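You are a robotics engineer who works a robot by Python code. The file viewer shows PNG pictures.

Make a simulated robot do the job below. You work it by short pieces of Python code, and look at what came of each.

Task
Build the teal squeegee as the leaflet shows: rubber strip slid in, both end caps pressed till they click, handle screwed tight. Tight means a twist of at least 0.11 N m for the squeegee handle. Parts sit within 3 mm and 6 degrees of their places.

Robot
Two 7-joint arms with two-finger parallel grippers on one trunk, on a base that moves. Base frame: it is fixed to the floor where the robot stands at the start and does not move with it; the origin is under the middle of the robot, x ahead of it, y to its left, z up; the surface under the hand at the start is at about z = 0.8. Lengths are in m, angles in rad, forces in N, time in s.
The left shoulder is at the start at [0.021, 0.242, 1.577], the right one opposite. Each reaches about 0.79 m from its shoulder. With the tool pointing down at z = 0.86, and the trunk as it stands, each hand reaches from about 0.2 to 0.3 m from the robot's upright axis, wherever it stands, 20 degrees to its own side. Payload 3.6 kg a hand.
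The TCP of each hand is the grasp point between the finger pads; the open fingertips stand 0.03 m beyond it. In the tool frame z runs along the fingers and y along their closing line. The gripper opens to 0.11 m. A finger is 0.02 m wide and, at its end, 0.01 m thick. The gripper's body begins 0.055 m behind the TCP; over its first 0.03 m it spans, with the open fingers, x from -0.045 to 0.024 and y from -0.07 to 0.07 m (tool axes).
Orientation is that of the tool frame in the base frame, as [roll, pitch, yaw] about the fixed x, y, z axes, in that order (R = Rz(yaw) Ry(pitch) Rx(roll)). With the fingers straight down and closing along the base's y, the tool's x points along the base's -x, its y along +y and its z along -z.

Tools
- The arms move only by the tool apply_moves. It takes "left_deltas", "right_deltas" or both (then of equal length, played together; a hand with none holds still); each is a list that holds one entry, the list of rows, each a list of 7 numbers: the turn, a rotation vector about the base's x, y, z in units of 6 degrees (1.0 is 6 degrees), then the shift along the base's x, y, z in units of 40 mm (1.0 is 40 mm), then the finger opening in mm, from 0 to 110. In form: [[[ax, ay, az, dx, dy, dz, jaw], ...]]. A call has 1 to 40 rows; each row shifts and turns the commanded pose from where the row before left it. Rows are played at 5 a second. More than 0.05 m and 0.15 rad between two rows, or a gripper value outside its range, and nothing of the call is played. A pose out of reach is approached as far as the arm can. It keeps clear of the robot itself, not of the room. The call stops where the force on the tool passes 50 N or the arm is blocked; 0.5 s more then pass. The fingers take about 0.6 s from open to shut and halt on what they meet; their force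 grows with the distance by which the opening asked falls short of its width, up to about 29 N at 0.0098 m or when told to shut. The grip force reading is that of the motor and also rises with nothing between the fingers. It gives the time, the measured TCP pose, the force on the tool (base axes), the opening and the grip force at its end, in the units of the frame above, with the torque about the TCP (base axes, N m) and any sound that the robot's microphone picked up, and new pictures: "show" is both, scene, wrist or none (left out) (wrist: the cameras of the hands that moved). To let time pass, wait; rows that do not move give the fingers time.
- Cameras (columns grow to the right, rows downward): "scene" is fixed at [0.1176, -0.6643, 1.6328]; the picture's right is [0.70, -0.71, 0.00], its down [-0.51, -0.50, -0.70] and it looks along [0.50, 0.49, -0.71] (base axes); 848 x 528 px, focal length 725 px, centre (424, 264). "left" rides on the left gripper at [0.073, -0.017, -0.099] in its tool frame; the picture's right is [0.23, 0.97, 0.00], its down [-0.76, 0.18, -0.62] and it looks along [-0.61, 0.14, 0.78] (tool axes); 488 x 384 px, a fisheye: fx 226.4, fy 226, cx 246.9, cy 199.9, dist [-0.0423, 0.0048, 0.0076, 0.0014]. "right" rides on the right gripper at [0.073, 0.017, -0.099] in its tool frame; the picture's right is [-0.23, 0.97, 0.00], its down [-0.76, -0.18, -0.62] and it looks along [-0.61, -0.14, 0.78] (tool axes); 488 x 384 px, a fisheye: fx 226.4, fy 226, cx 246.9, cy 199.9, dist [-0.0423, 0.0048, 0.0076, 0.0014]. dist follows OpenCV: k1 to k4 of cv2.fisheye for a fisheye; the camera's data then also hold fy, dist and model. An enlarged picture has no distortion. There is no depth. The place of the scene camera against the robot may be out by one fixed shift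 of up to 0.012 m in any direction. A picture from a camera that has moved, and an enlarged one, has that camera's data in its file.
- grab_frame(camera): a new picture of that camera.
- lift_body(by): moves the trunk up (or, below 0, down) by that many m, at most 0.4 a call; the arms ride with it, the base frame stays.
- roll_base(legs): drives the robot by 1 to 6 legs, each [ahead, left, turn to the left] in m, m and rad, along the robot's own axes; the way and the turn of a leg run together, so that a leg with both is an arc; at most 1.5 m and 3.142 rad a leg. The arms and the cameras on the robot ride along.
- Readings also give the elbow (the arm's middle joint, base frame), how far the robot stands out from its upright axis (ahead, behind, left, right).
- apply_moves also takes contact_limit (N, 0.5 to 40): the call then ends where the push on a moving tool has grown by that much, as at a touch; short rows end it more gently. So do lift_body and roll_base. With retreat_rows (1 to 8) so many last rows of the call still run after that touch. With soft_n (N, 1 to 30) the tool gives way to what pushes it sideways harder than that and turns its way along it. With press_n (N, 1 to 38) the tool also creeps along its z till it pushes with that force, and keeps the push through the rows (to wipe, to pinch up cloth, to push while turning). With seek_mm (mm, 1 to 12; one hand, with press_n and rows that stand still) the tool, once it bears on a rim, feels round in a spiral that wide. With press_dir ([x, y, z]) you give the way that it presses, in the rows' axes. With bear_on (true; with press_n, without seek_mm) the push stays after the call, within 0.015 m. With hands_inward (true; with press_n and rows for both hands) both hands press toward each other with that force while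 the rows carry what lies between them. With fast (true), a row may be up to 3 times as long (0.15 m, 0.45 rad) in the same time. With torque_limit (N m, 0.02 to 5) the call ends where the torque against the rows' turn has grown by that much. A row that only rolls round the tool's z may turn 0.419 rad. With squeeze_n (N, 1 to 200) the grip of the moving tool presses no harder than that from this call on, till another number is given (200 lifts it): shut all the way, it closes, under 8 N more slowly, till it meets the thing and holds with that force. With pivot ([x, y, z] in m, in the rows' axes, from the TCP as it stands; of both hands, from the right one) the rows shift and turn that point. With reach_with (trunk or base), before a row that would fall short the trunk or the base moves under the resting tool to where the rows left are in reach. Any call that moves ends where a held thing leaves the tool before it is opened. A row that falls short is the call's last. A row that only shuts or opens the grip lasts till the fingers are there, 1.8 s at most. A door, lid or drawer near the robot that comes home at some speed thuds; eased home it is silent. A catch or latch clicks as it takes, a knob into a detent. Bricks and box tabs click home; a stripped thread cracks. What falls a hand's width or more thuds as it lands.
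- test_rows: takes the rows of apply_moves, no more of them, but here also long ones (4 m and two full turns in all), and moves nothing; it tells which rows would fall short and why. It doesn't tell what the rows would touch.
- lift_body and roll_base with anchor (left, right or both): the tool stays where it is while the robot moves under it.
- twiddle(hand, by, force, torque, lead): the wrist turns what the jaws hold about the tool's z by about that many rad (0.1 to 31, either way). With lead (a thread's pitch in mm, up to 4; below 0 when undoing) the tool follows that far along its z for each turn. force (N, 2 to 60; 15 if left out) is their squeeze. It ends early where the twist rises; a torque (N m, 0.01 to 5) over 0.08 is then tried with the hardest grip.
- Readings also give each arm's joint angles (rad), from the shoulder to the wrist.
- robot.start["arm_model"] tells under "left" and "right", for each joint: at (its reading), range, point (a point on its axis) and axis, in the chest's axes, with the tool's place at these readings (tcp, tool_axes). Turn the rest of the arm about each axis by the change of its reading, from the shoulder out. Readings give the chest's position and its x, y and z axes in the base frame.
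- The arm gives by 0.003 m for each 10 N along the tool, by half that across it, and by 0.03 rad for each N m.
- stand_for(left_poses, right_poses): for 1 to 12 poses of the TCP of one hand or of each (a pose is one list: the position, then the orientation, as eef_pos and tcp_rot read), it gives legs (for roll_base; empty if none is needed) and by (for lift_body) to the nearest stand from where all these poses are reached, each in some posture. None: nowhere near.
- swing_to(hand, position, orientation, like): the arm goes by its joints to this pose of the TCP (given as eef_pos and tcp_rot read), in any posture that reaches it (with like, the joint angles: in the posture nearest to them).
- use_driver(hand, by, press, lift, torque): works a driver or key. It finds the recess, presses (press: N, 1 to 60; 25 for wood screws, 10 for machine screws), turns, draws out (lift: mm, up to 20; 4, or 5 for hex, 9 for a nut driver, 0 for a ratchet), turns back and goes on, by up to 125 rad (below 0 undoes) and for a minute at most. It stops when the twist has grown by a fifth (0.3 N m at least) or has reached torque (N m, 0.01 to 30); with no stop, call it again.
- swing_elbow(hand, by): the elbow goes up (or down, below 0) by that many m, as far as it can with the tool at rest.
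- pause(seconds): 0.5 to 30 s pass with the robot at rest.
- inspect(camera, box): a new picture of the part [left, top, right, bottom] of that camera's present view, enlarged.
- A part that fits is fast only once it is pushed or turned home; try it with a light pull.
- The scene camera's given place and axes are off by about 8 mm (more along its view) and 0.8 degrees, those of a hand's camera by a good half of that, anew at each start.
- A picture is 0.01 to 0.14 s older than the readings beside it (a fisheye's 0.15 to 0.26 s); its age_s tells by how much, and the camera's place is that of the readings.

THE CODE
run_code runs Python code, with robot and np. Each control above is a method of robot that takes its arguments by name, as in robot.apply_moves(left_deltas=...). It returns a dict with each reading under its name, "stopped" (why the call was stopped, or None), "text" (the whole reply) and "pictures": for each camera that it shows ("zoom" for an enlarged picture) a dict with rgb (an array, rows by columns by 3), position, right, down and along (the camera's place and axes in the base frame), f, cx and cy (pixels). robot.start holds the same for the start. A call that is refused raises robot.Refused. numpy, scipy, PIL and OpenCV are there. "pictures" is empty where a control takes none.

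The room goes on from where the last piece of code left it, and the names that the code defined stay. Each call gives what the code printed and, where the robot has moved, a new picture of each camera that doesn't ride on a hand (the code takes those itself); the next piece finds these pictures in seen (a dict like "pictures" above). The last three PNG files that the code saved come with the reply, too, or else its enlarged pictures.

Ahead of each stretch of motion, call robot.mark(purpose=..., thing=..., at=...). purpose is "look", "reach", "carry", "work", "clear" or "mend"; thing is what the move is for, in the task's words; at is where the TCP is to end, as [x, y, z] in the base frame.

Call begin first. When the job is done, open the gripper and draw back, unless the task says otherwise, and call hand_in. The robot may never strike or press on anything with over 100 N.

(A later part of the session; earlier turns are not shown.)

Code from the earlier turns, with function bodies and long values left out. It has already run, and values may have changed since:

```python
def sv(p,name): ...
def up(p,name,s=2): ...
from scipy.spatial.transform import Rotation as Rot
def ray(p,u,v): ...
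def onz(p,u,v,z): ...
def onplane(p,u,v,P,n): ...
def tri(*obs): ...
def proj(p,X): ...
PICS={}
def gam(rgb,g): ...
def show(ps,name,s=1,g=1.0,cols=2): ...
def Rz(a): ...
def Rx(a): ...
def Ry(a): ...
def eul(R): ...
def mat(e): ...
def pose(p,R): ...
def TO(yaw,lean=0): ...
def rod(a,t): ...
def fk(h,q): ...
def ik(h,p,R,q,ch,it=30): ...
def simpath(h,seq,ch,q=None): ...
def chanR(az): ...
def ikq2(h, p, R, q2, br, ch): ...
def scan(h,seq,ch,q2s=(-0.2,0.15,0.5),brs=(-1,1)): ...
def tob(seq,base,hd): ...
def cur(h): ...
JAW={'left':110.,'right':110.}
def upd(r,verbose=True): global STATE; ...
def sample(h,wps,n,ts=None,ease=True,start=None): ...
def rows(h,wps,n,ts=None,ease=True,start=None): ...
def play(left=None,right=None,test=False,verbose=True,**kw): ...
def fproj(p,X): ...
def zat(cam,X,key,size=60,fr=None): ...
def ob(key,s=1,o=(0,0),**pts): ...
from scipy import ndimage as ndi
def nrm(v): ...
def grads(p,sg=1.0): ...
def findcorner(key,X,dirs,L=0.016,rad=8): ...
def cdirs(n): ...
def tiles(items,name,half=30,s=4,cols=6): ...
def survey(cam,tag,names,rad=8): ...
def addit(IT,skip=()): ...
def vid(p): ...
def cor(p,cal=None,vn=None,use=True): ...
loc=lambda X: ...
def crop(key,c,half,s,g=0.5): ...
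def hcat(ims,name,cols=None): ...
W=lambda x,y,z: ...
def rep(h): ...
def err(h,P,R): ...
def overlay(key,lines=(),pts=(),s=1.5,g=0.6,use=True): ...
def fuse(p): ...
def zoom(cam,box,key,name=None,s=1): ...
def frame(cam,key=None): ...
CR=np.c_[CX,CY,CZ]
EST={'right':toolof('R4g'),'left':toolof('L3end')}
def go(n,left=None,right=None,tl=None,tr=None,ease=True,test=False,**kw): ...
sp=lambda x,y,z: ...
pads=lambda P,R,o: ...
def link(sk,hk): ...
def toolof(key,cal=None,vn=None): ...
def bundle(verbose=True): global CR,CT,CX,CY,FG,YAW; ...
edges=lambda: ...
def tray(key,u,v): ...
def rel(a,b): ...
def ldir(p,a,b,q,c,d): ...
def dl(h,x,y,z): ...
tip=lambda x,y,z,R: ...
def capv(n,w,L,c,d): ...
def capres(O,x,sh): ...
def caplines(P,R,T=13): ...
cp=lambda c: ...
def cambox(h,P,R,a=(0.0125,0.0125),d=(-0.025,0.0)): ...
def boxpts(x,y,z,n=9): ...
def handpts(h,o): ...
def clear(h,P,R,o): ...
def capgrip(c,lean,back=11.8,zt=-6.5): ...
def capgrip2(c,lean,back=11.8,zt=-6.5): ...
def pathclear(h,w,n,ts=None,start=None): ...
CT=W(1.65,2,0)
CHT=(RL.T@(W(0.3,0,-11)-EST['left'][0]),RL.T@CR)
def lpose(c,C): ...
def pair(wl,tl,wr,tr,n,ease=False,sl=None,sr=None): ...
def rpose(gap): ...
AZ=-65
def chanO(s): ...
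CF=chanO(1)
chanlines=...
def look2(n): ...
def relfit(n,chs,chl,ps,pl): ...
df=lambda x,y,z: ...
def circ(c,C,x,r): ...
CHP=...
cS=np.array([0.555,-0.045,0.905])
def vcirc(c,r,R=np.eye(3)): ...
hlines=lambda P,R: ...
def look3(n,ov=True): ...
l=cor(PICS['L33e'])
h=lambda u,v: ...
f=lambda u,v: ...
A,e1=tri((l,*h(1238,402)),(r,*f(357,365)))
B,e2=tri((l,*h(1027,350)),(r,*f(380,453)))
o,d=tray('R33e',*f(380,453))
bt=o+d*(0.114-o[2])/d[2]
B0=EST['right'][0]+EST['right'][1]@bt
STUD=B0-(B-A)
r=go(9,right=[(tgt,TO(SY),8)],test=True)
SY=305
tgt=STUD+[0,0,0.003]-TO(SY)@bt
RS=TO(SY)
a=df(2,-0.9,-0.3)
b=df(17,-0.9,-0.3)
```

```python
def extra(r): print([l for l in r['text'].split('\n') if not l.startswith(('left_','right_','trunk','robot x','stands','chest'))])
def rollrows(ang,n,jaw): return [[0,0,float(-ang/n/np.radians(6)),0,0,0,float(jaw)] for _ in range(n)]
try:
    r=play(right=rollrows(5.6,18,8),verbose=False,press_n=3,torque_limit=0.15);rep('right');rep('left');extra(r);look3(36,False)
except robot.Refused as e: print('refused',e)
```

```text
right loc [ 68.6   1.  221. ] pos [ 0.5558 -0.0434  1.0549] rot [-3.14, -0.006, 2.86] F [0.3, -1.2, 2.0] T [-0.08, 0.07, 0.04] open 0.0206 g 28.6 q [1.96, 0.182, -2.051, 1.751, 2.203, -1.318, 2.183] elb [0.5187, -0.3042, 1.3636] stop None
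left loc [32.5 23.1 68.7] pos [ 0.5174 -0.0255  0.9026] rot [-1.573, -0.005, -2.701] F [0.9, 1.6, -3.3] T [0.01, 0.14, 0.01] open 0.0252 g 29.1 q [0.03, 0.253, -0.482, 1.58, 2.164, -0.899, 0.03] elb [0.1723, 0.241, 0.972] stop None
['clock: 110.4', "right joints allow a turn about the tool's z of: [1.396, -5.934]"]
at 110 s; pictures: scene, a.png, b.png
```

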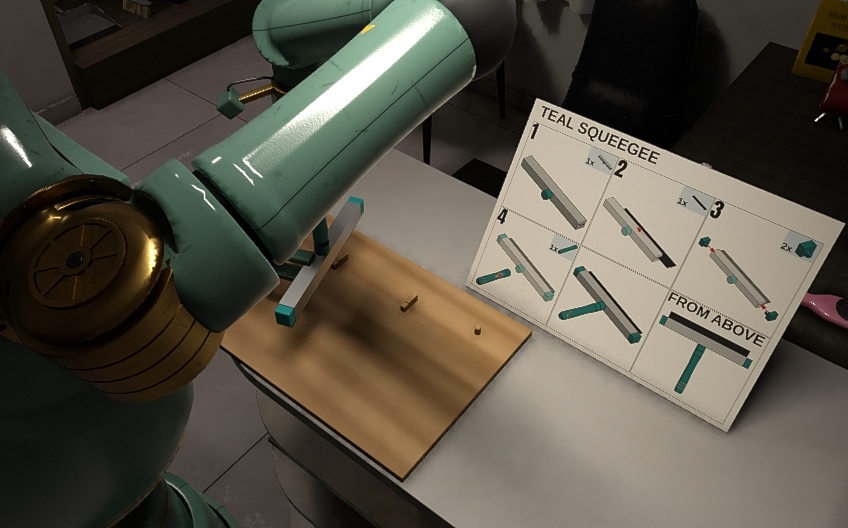

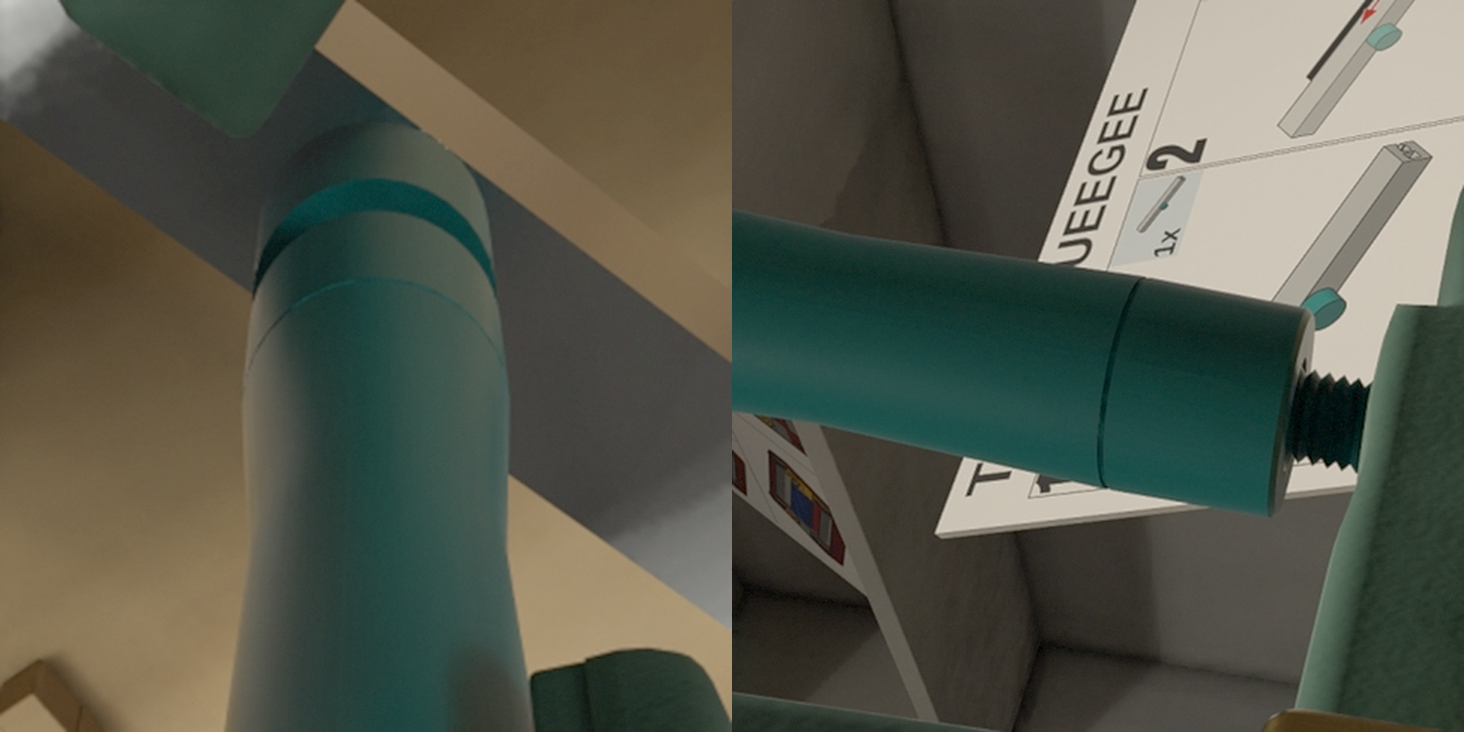

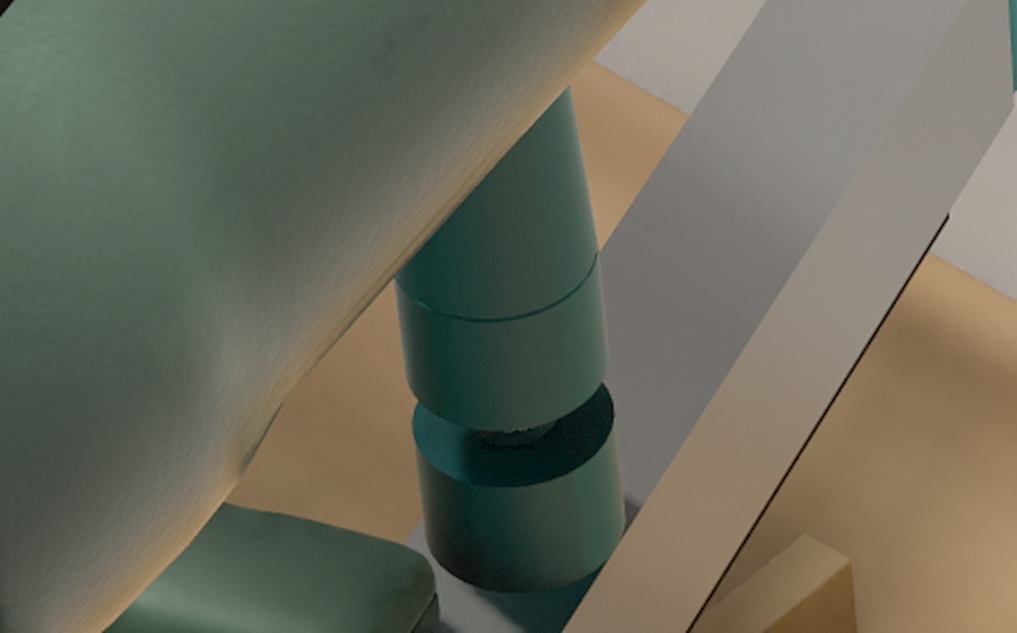

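```python
r=upd(robot.twiddle(hand='right',by=12.6,force=15,torque=0.18,lead=2.0),False);rep('right');rep('left');extra(r);look3(37,False)
```

```text
right loc [ 68.4   0.4 217.9] pos [ 0.5556 -0.0441  1.0518] rot [-3.137, -0.011, 2.817] F [-0.6, 0.5, -0.4] T [-0.02, 0.02, 0.02] open 0.0327 g 0.1 q [1.991, 0.161, -2.098, 1.747, 2.225, -1.264, 2.192] elb [0.5169, -0.2973, 1.3737] stop None
left loc [32.4 23.1 68.7] pos [ 0.5173 -0.0255  0.9026] rot [-1.571, -0.004, -2.703] F [0.0, -0.1, -0.8] T [0.04, 0.05, 0.02] open 0.0252 g 28.5 q [0.03, 0.251, -0.482, 1.578, 2.164, -0.901, 0.026] elb [0.1723, 0.241, 0.972] stop None
['clock: 140.8', 'fingers rolled: 12.601', 'strokes: 5']
at 141 s; pictures: scene, a.png, b.png
```

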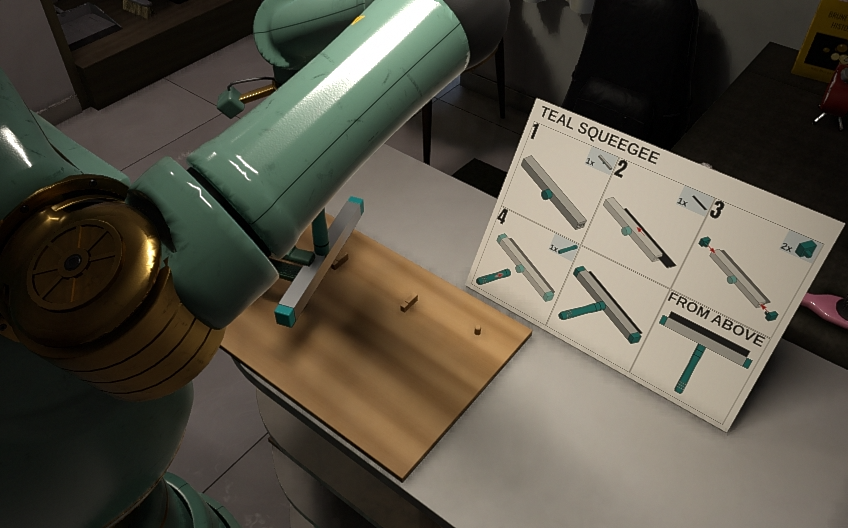

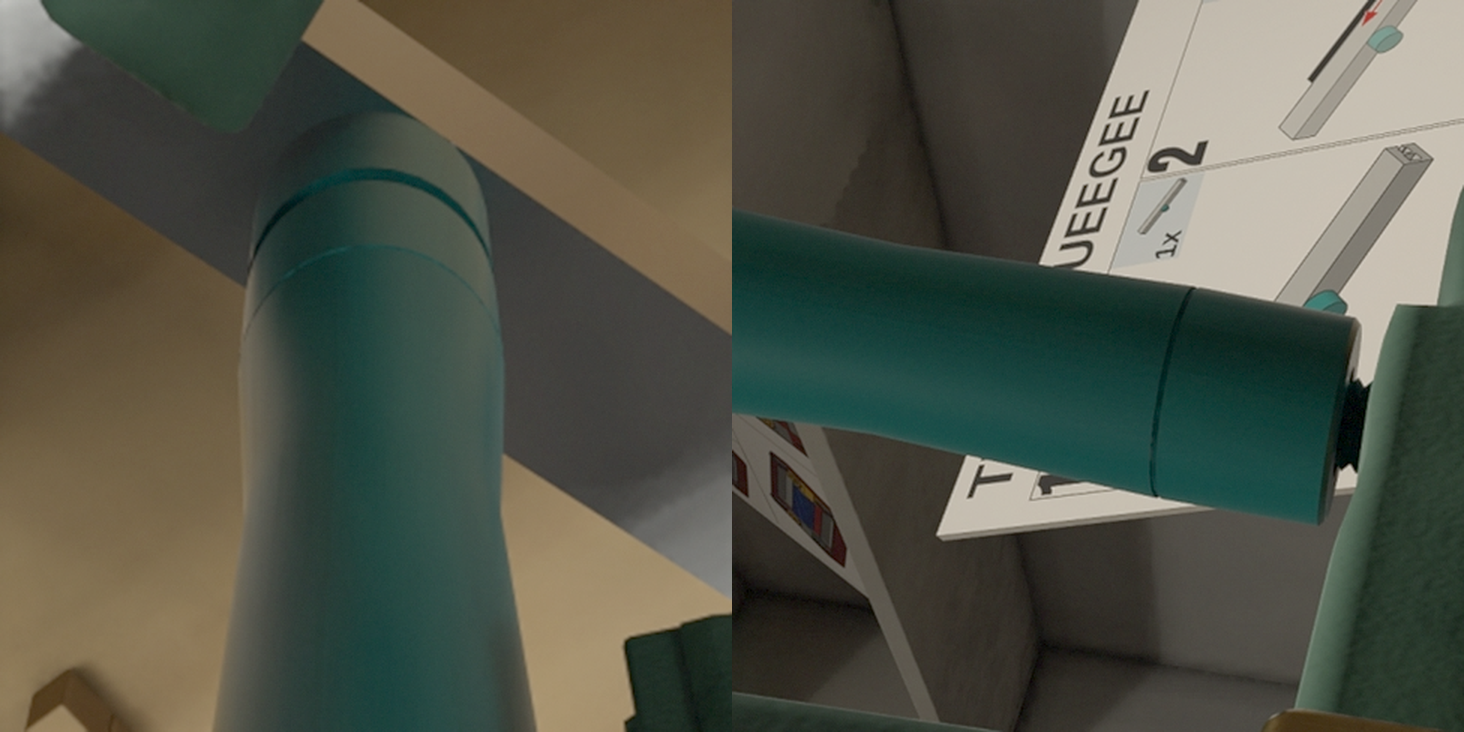

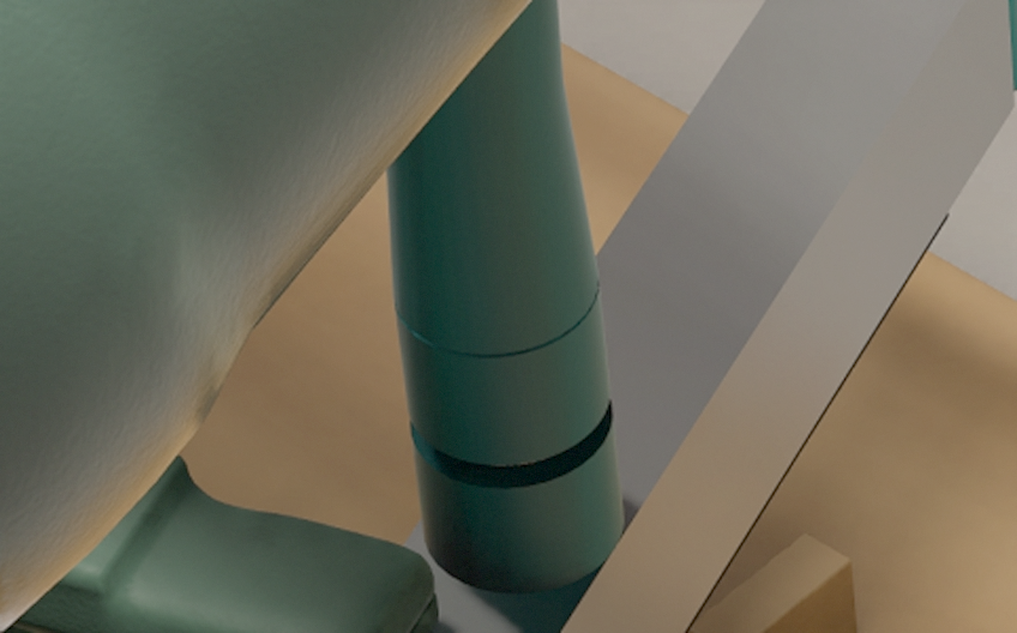

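```python
r=upd(robot.twiddle(hand='right',by=11,force=20,torque=0.18,lead=2.5),False);rep('right');rep('left');extra(r);look3(38,False)
```

```text
right loc [ 68.7   2.1 215.3] pos [ 0.5557 -0.0423  1.0492] rot [3.141, -0.015, -2.947] F [0.0, 0.9, -0.6] T [-0.02, -0.03, 0.01] open 0.0326 g 0.0 q [1.911, 0.195, -2.011, 1.738, 2.185, -1.368, 1.728] elb [0.5196, -0.3097, 1.3489] stop the twist at the wrist rose to the torque asked for
left loc [32.4 23.  68.9] pos [ 0.5173 -0.0256  0.9028] rot [-1.571, -0.004, -2.703] F [0.5, 0.5, -2.2] T [0.04, 0.11, -0.01] open 0.0252 g 28.6 q [0.031, 0.251, -0.482, 1.578, 2.166, -0.901, 0.026] elb [0.1723, 0.241, 0.972] stop the twist at the wrist rose to the torque asked for
['clock: 162.9', 'fingers rolled: 6.685', 'strokes: 4', 'stopped: the twist at the wrist rose to the torque asked for']
at 163 s; pictures: scene, a.png, b.png
```

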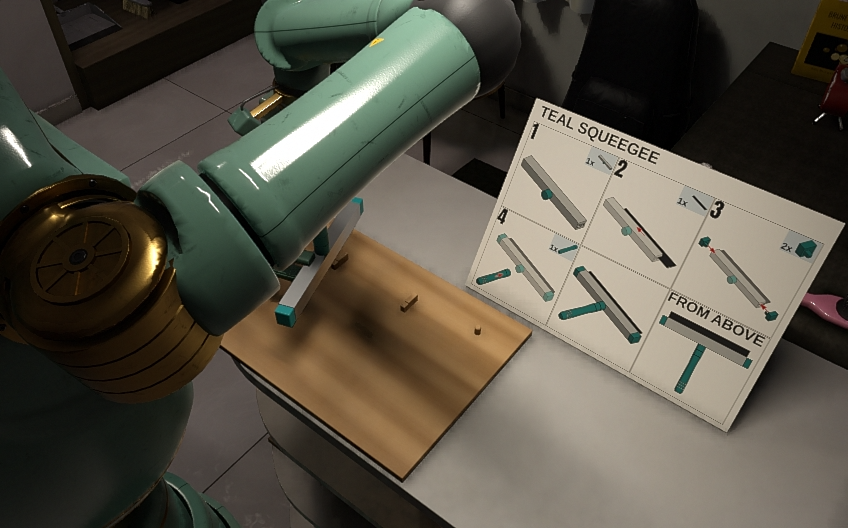

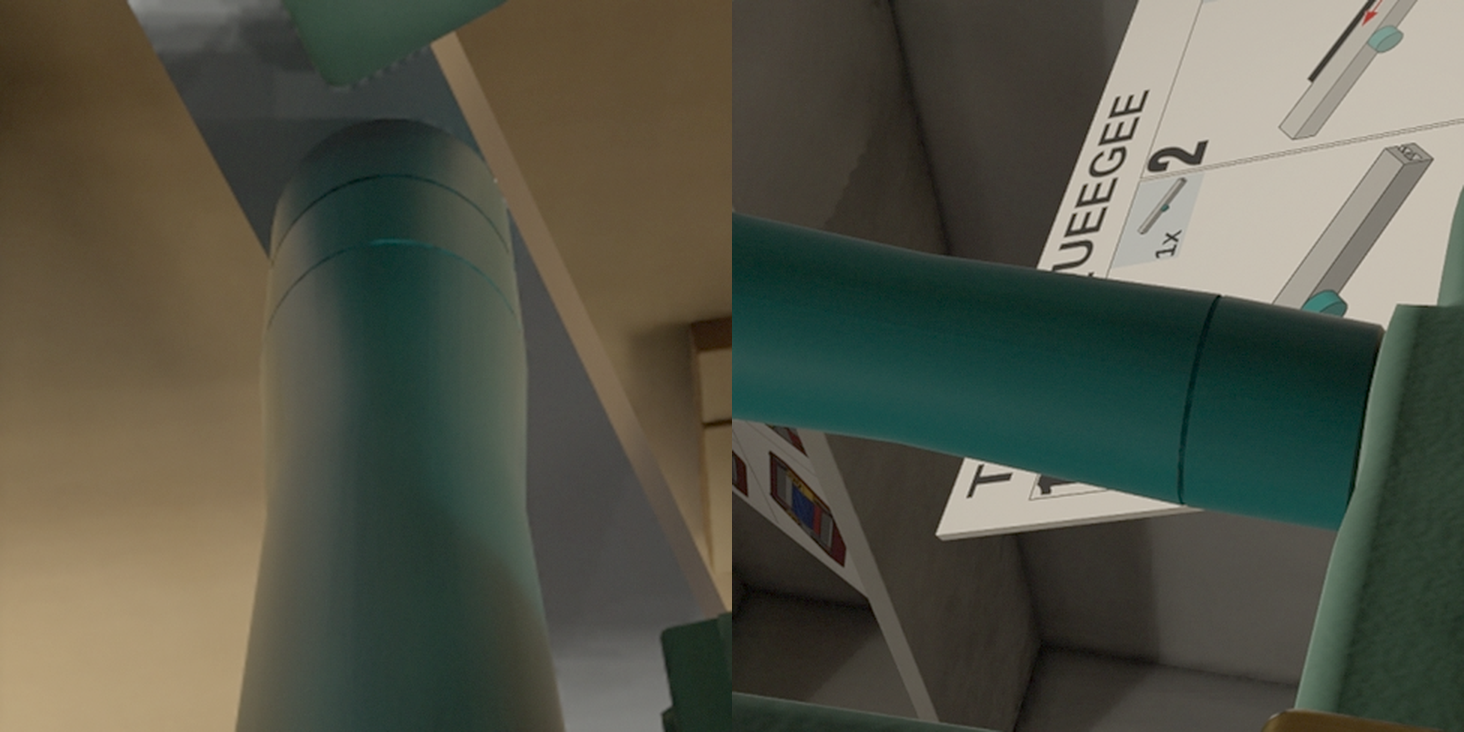

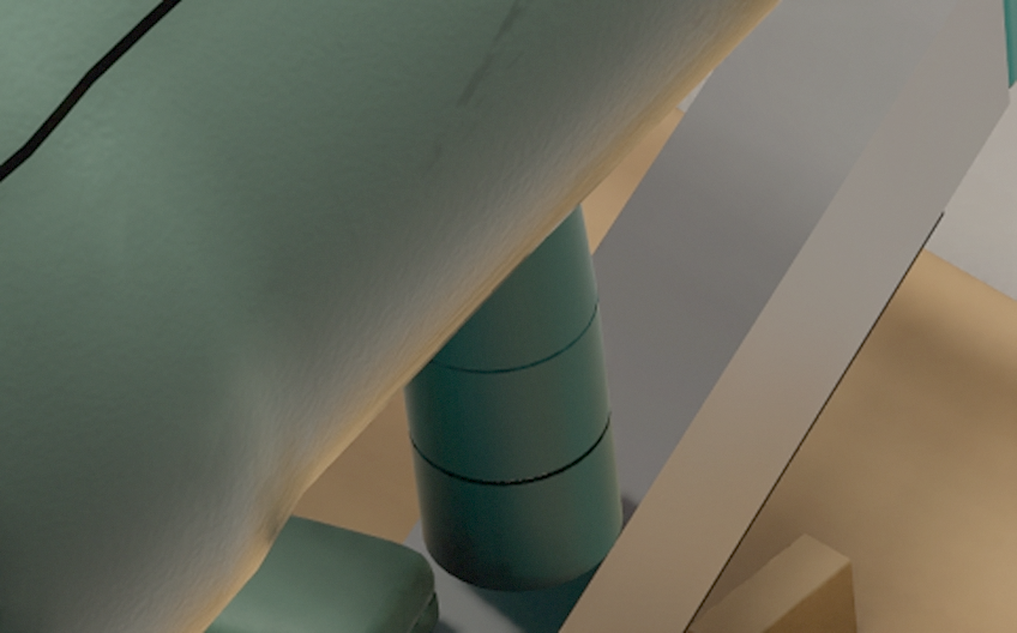

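```python
zat('left',PICS['L38']['tcp']+mat(PICS['L38']['rot'])@(CHT[0]+CHT[1]@[0.005,0.112,0]),'L38end',80,PICS['L38'])
P,R=toolof('L38');overlay('L38end',chanlines(P+R@CHT[0],R@CHT[1],60)).save('a.png')
EST['right']=toolof('R38');JAW['right']=32.6
EST['left']=((P+EST['left'][0])/2,Rot.from_matrix(np.array([R,EST['left'][1]])).mean().as_matrix())
CHP=np.concatenate([CHP,boxpts((-.166,-.043),(-.011,.011),(-.011,.011))])
cE=W(50,-55,-11);N=28
Cs=lambda s:Rz(AZ+180)@Ry(90*(1-s))
wl=[(*EST['left'],10)]+[(*lpose(cS+(cE+[0,0,0.008]-cS)*s,Cs(a)),10) for s,a in((0.04,0.05),(0.42,0.52),(0.88,0.98),(1,1))];tl=np.array([7,9,17,25,28])/N
Q,S=EST['right'];QE=np.array([0.47,-0.33,1.06])
wr=[(Q+S[:,0]*0.004+[0,0,0.012],S,48),(Q+S[:,0]*0.04+[0,-0.004,0.035],S,70),(np.array([0.485,-0.17,1.085]),TO(28),90),(QE,TO(50),100),(QE,TO(50),100)];tr=np.array([2,5,11,20,28])/N
pair(wl,tl,wr,tr,N)
go(N,left=wl,right=wr,tl=tl,tr=tr,ease=False,test=True)
PE,RE=lpose(cE,Cs(1))
go(40,left=wl+[(PE,RE,10),(PE+[0,0.005,0.04],RE,50),(PE+[-0.04,0.17,0.11],TO(10),80)],right=wr+[wr[-1]],tl=np.r_[tl*0.7,0.75,0.82,1],tr=np.r_[tr*0.7,1],ease=False,test=True)
```

```text
hand gap [2, 5, 8, 12, 19, 30, 33, 39, 52, 67, 81, 94, 106, 118, 132, 145, 158, 170, 180, 184, 184, 173, 159, 146, 134, 124, 121, 119, 118]
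left lowest [30, 30, 30, 30, 30, 30, 30, 30, 33, 35, 41, 47, 48, 45, 43, 40, 39, 37, 36, 34, 32, 30, 28, 23, 20, 17, 14, 11, 8]
left_deltas max step 0.007450994259806966 0.09228428419920036
right_deltas max step 0.024006989208289062 0.04906659309296182
every row is in reach
left_deltas max step 0.03837110461008831 0.09228428419920053
right_deltas max step 0.02400698920828905 0.04906659309296188
every row is in reach
at 163 s; pictures: scene, a.png
```

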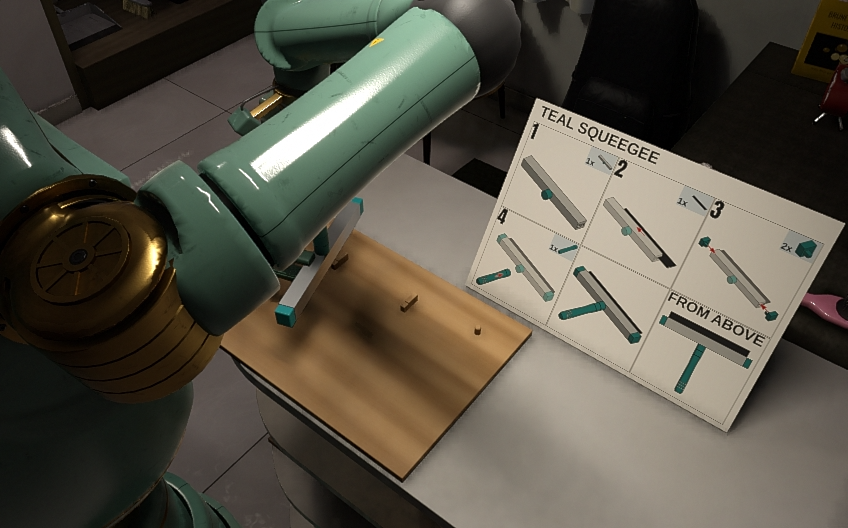

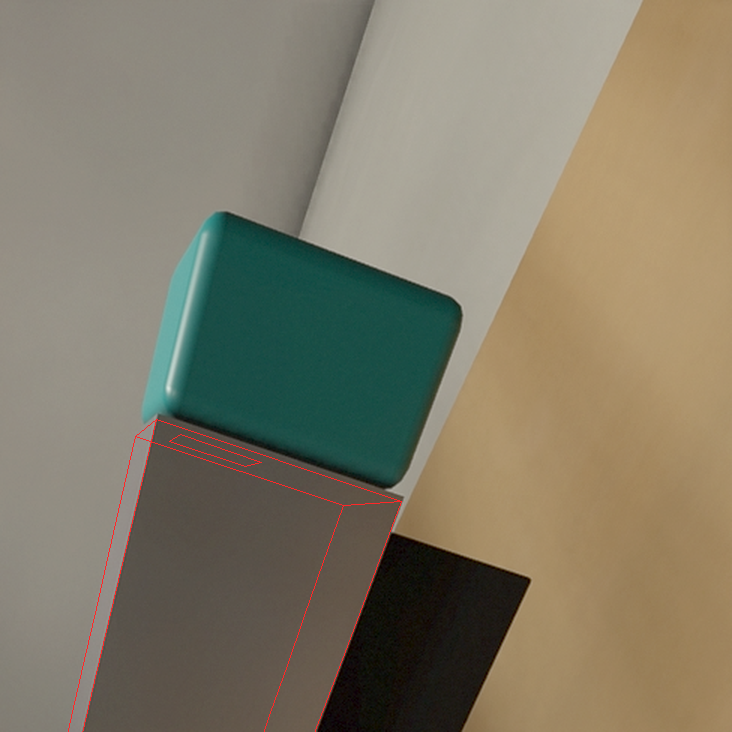

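```python
robot.mark(purpose='carry',thing='teal squeegee',at=list(map(float,PE)))
go(N,left=wl,right=wr,tl=tl,tr=tr,ease=False)
frame('right','R39');frame('left','L39');zat('right',cE,'R39s',170,PICS['R39'])
hcat([overlay('L39'),overlay('R39'),overlay('R39s')],'a.png',2)
```

```text
left loc [ 26.5 -63.8  30. ] pos [ 0.5211 -0.1125  0.8639] rot [-3.141, 0.008, -2.705] F [0.7, 0.0, -1.8] T [0.0, 0.05, -0.03] open 0.0252 g 28.2 q [0.618, -0.171, -1.023, 1.328, 1.136, -2.178, 2.155] elb [0.3447, 0.1148, 1.0291] stop None
left err mm [ 1.1 -0.3  0.1] mrad [ 2.8 -7.5  0.3]
right loc [ -48.  -273.8  225.5] pos [ 0.4705 -0.3295  1.0594] rot [3.139, 0.0, -2.274] F [0.1, 0.2, -0.3] T [-0.01, -0.02, 0.0] open 0.1007 g 0.0 q [2.059, 1.3, -2.155, 2.457, 1.988, -1.639, 0.857] elb [0.3513, -0.5877, 1.3069] stop None
right err mm [ 0.5  0.5 -0.6] mrad [ 1.7  2.  -5.1]
['clock: 169.1', "left joints allow a turn about the tool's z of: [5.236, -0.349]", "right joints allow a turn about the tool's z of: [2.094, -3.84]"]
at 169 s; pictures: scene, a.png
```

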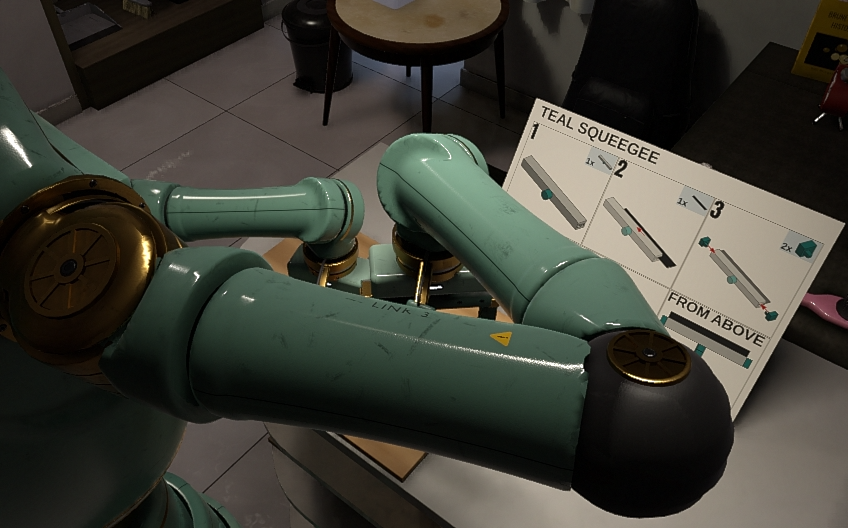

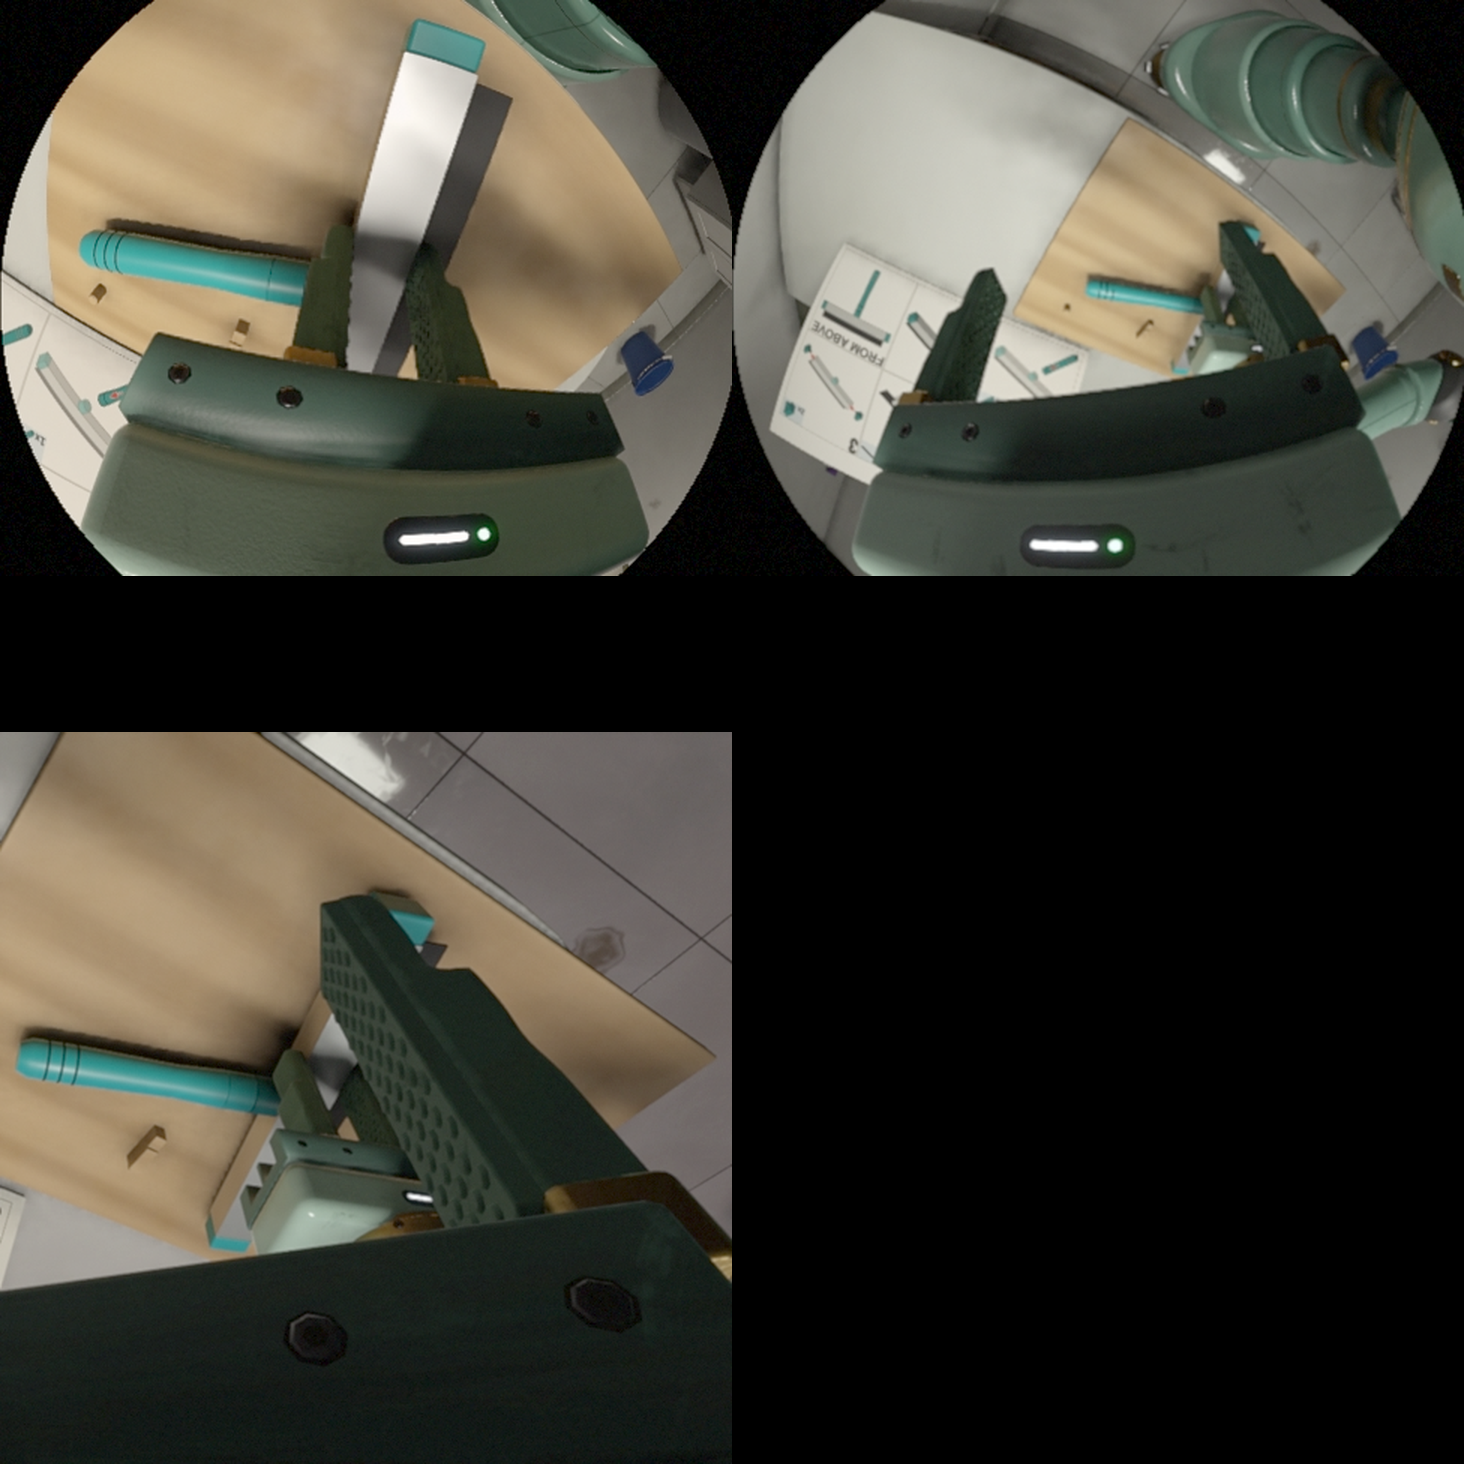

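```python
go(5,left=[(PE-[0,0,0.001],RE,10)],ease=False,contact_limit=3)
z=cur('left')[0][2];print(z-PE[2])
if abs(z-PE[2])<0.003:
    P0=EST['left'][0];w=[(P0+[0,0,0.0003],RE,40),(P0+[0,0.002,0.03],RE,70),(P0+[0.005,0.035,0.13],TO(22),105)]
    r=go(14,left=w,tl=[3/14,6/14,1],ease=False,test=True)
    if 'every row is in reach' in r['text']:
        robot.mark(purpose='clear',thing='teal squeegee',at=list(map(float,w[-1][0])))
        go(14,left=w,tl=[0.17,0.42,1])
frame('right','R40');frame('left','L40');C=Cs(1)
zat('left',cE,'L40all',260,PICS['L40']);zat('left',cE+C@[0.005,0.11,0],'L40a',55,PICS['L40']);zat('left',cE+C@[0.005,-0.11,0],'L40b',50,PICS['L40']);zat('right',cE+C@[-0.03,-0.03,0],'R40s',130,PICS['R40'])
hcat([overlay('L40all'),overlay('L40a'),overlay('L40b'),overlay('R40s')],'a.png',2)
```

```text
left loc [ 25.1 -63.9  21.2] pos [ 0.5198 -0.1128  0.8551] rot [-3.141, 0.002, -2.707] F [0.7, 0.7, 0.3] T [-0.01, 0.22, -0.04] open 0.0252 g 29.0 q [0.616, -0.169, -1.03, 1.306, 1.119, -2.14, 2.128] elb [0.3426, 0.1173, 1.0286] stop None
left err mm [-0.2 -0.6  0.3] mrad [ 0.3 -2.1 -1.7]
['clock: 170.3', "left joints allow a turn about the tool's z of: [5.236, -0.349]"]
-0.0006896011407369063
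left_deltas max step 0.015539634896994817 0.006544984694978831
every row is in reach
left loc [ 34.3 -28.8 151.7] pos [ 0.525  -0.0769  0.9856] rot [3.141, 0.0, -2.755] F [-0.9, 0.9, -1.0] T [-0.04, 0.01, -0.02] open 0.1038 g 0.0 q [0.993, 0.024, -1.197, 1.648, 1.845, -2.438, 2.606] elb [0.4232, 0.1809, 1.1013] stop None
left err mm [0.  0.3 0.8] mrad [0.5 0.2 2.6]
['clock: 174.2', "left joints allow a turn about the tool's z of: [5.76, -0.524]"]
at 174 s; pictures: scene, a.png
```

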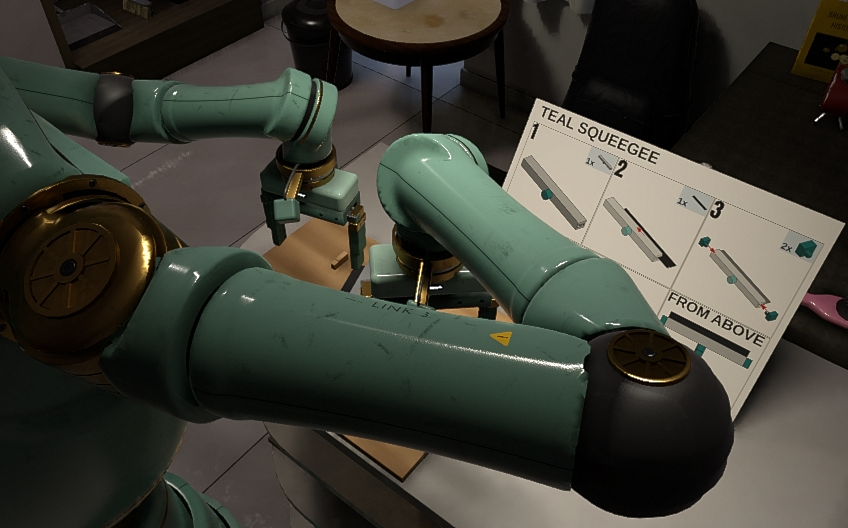

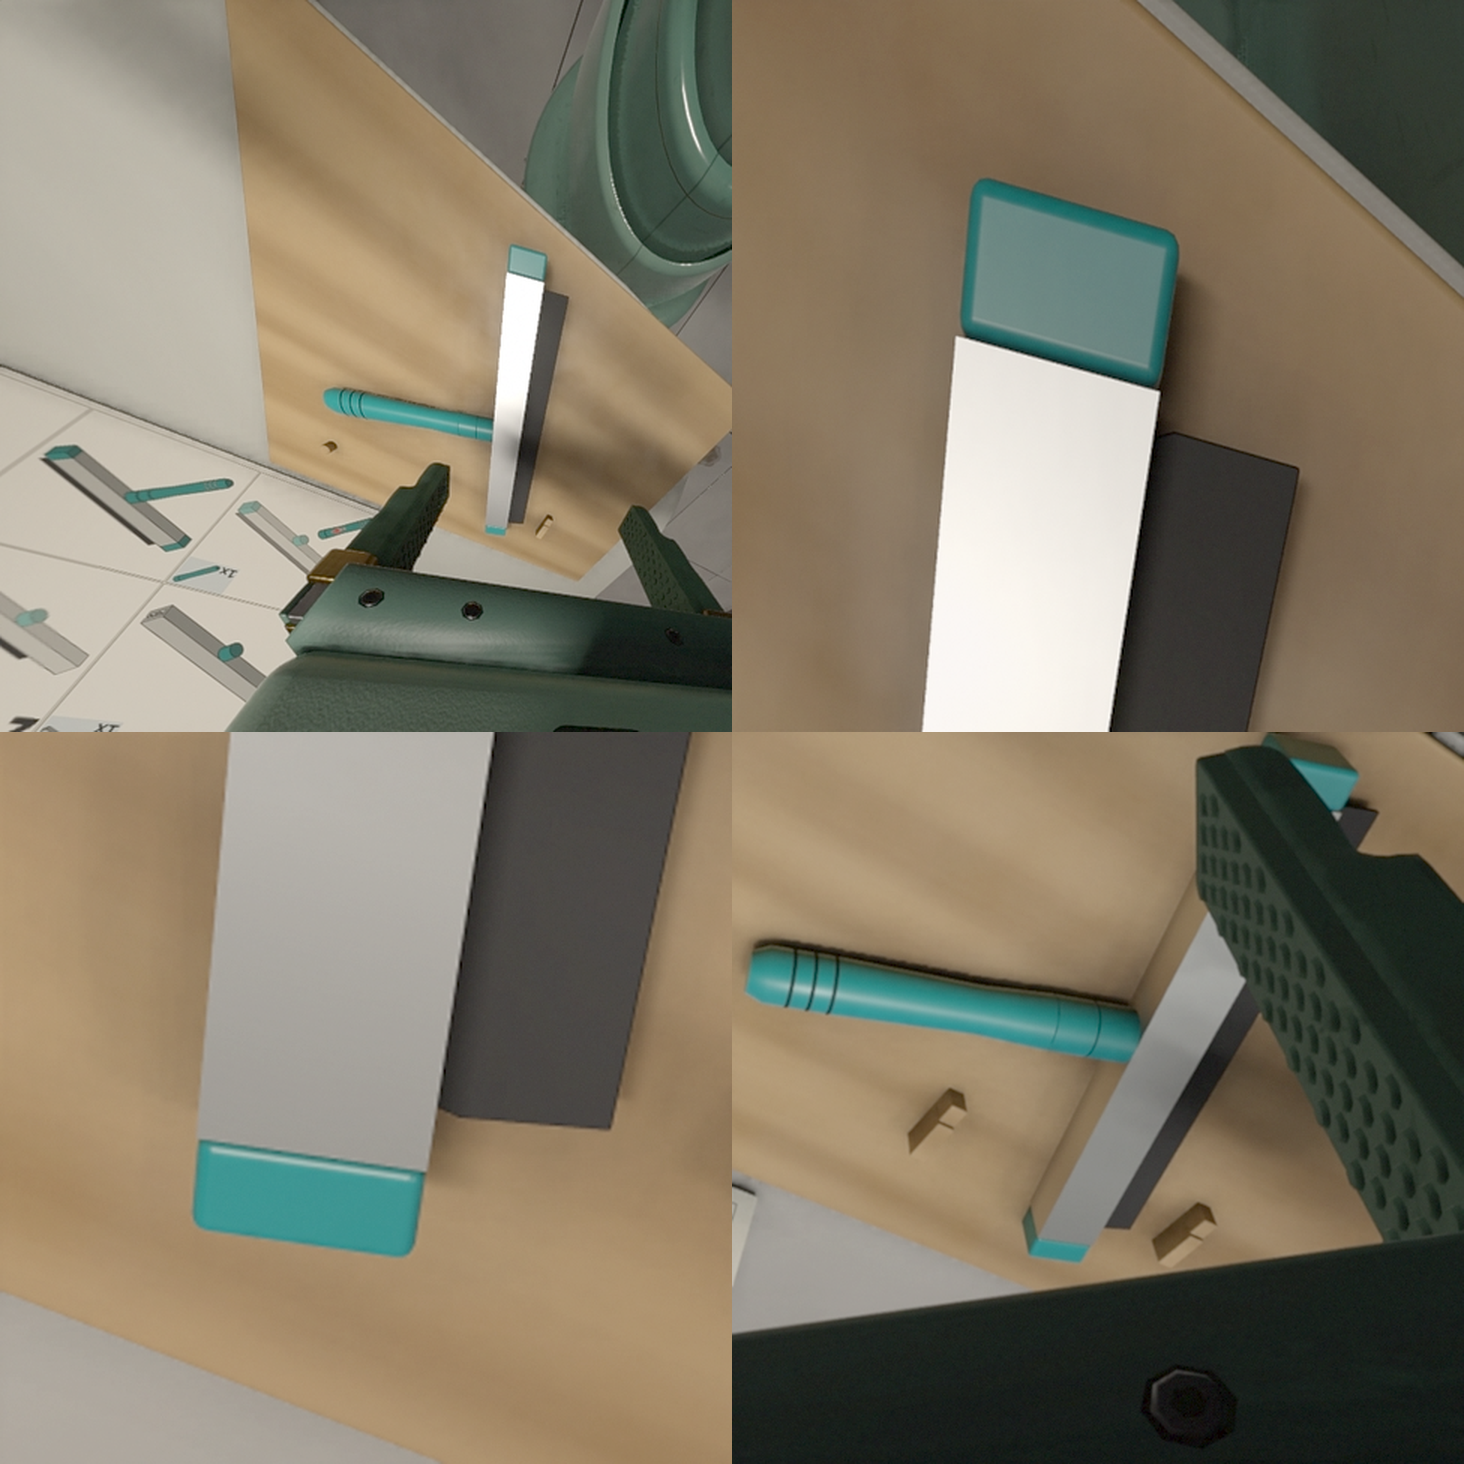

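```python
zat('right',cE+C@[0.015,-0.11,0],'R40b',32,PICS['R40']);zat('right',cE+C@[0.02,0.11,0],'R40a',32,PICS['R40'])
hcat([overlay('R40b'),overlay('R40a')],'a.png')
la=cor(PICS['L40a']);lb=cor(PICS['L40b']);cl=lambda X:np.round(C.T@(X-cE)*1000,1)
h=lambda u,v:((u-732)/1.5,v/1.5);g=lambda u,v:(u/1.5,(v-732)/1.5)
print('channel',[cl(onz(la,*h(*q),CT[2])) for q in[(956,336),(1160,391)]],[cl(onz(lb,*g(*q),CT[2])) for q in[(198,1137),(428,1171)]])
for dz in(-10,-11,-12,-13):
    print(dz,'far',cl(onz(la,*h(1299,468),CT[2]+dz/1000)),cl(onz(lb,*g(611,1129),CT[2]+dz/1000)),'root',cl(onz(la,*h(1174,433),CT[2]+dz/1000)),cl(onz(lb,*g(460,1116),CT[2]+dz/1000)))
```

```text
channel [array([-13.1, 110.5,  11. ]), array([ 13.1, 110.5,  11. ])] [array([ -13.5, -109.6,   11. ]), array([  12.5, -109.8,   11. ])]
-10 far [ 33.4 108.    1. ] [  33.  -107.5    1. ] root [ 15.9 108.2   1. ] [  15.4 -108.8    1. ]
-11 far [ 33.5 108.1   0. ] [  33.1 -108.3    0. ] root [ 15.9 108.3   0. ] [  15.4 -109.6    0. ]
-12 far [ 33.6 108.2  -1. ] [  33.2 -109.    -1. ] root [ 15.9 108.4  -1. ] [  15.4 -110.3   -1. ]
-13 far [ 33.7 108.3  -2. ] [  33.3 -109.7   -2. ] root [ 16.  108.5  -2. ] [  15.4 -111.    -2. ]
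at 174 s; pictures: a.png
```

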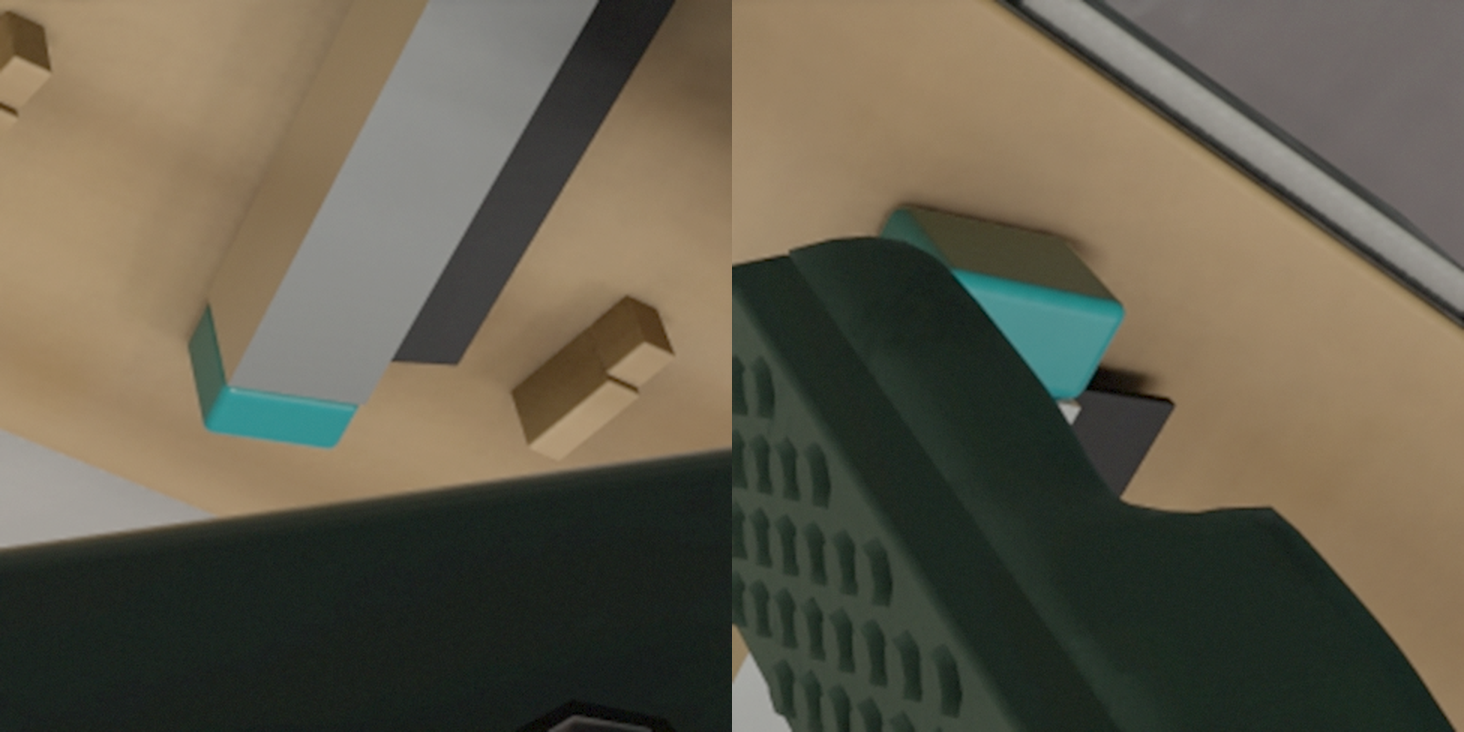

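```python
def edgefit(key,a,b,rad=3.0,n=40):
    p=cor(PICS[key]);gx,gy=grads(p,0.9);a=np.array(a,float);b=np.array(b,float);e=b-a;nn=np.array([-e[1],e[0]])/np.linalg.norm(e)
    s=np.linspace(0.1,0.9,n);t=np.arange(-rad,rad+.01,0.05);Q=a+s[None,:,None]*e+t[:,None,None]*nn-0.5
    sc=sum((nn[0]*ndi.map_coordinates(gx[k],[Q[...,1],Q[...,0]],order=3)+nn[1]*ndi.map_coordinates(gy[k],[Q[...,1],Q[...,0]],order=3))**2 for k in range(3))
    c=np.polyfit(s,t[sc.argmax(0)],1);return a+nn*np.polyval(c,0),b+nn*np.polyval(c,1)
def rollang(key,a,b,C,**kw):
    p=cor(PICS[key]);a,b=edgefit(key,a,b,**kw);n=np.cross(ray(p,*a)[1],ray(p,*b)[1]);d=C.T@np.cross(n,C[:,1]);d*=np.sign(d[0]);return round(float(np.degrees(np.arctan2(d[2],d[0]))),2)
print('L40b',rollang('L40b',g(198,1137),g(428,1171),C),rollang('L40b',g(460,1116),g(611,1129),C))
print('R40b',rollang('R40b',f(228,386),f(359,404),C),rollang('R40b',f(393,361),f(458,365),C))
k=lambda u,v:(u/1.2,v/1.2)
print('S16e flat',rollang('S16e',k(347,412),k(532,240),CR),rollang('S16e',k(556,294),k(676,198),CR,rad=2))
k=lambda u,v:((u-976)/2,v/2)
print('R19e flat',rollang('R19e',k(1240,439),k(1530,374),CR),rollang('R19e',k(1688,306),k(1945,238),CR))
print('S24e stud up',rollang('S24e',(304,686-528),(351,862-528),CF),rollang('S24e',(443,889-528),(477,1009-528),CF))
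print('R10e held',rollang('R10e',f(380,462),f(450,452),CR),rollang('R10e',f(342,336),f(121,369),CR))
hcat([crop('S16e',(420,290),50,7,0.6),crop('S24e',(430,330),60,6,0.5)],'a.png')
```

```text
L40b 0.22 -5.94
R40b -0.07 -6.23
S16e flat 0.09 -8.89
R19e flat 1.27 -8.81
S24e stud up 0.33 -1.91
R10e held 0.18 -0.54
at 174 s; pictures: a.png
```

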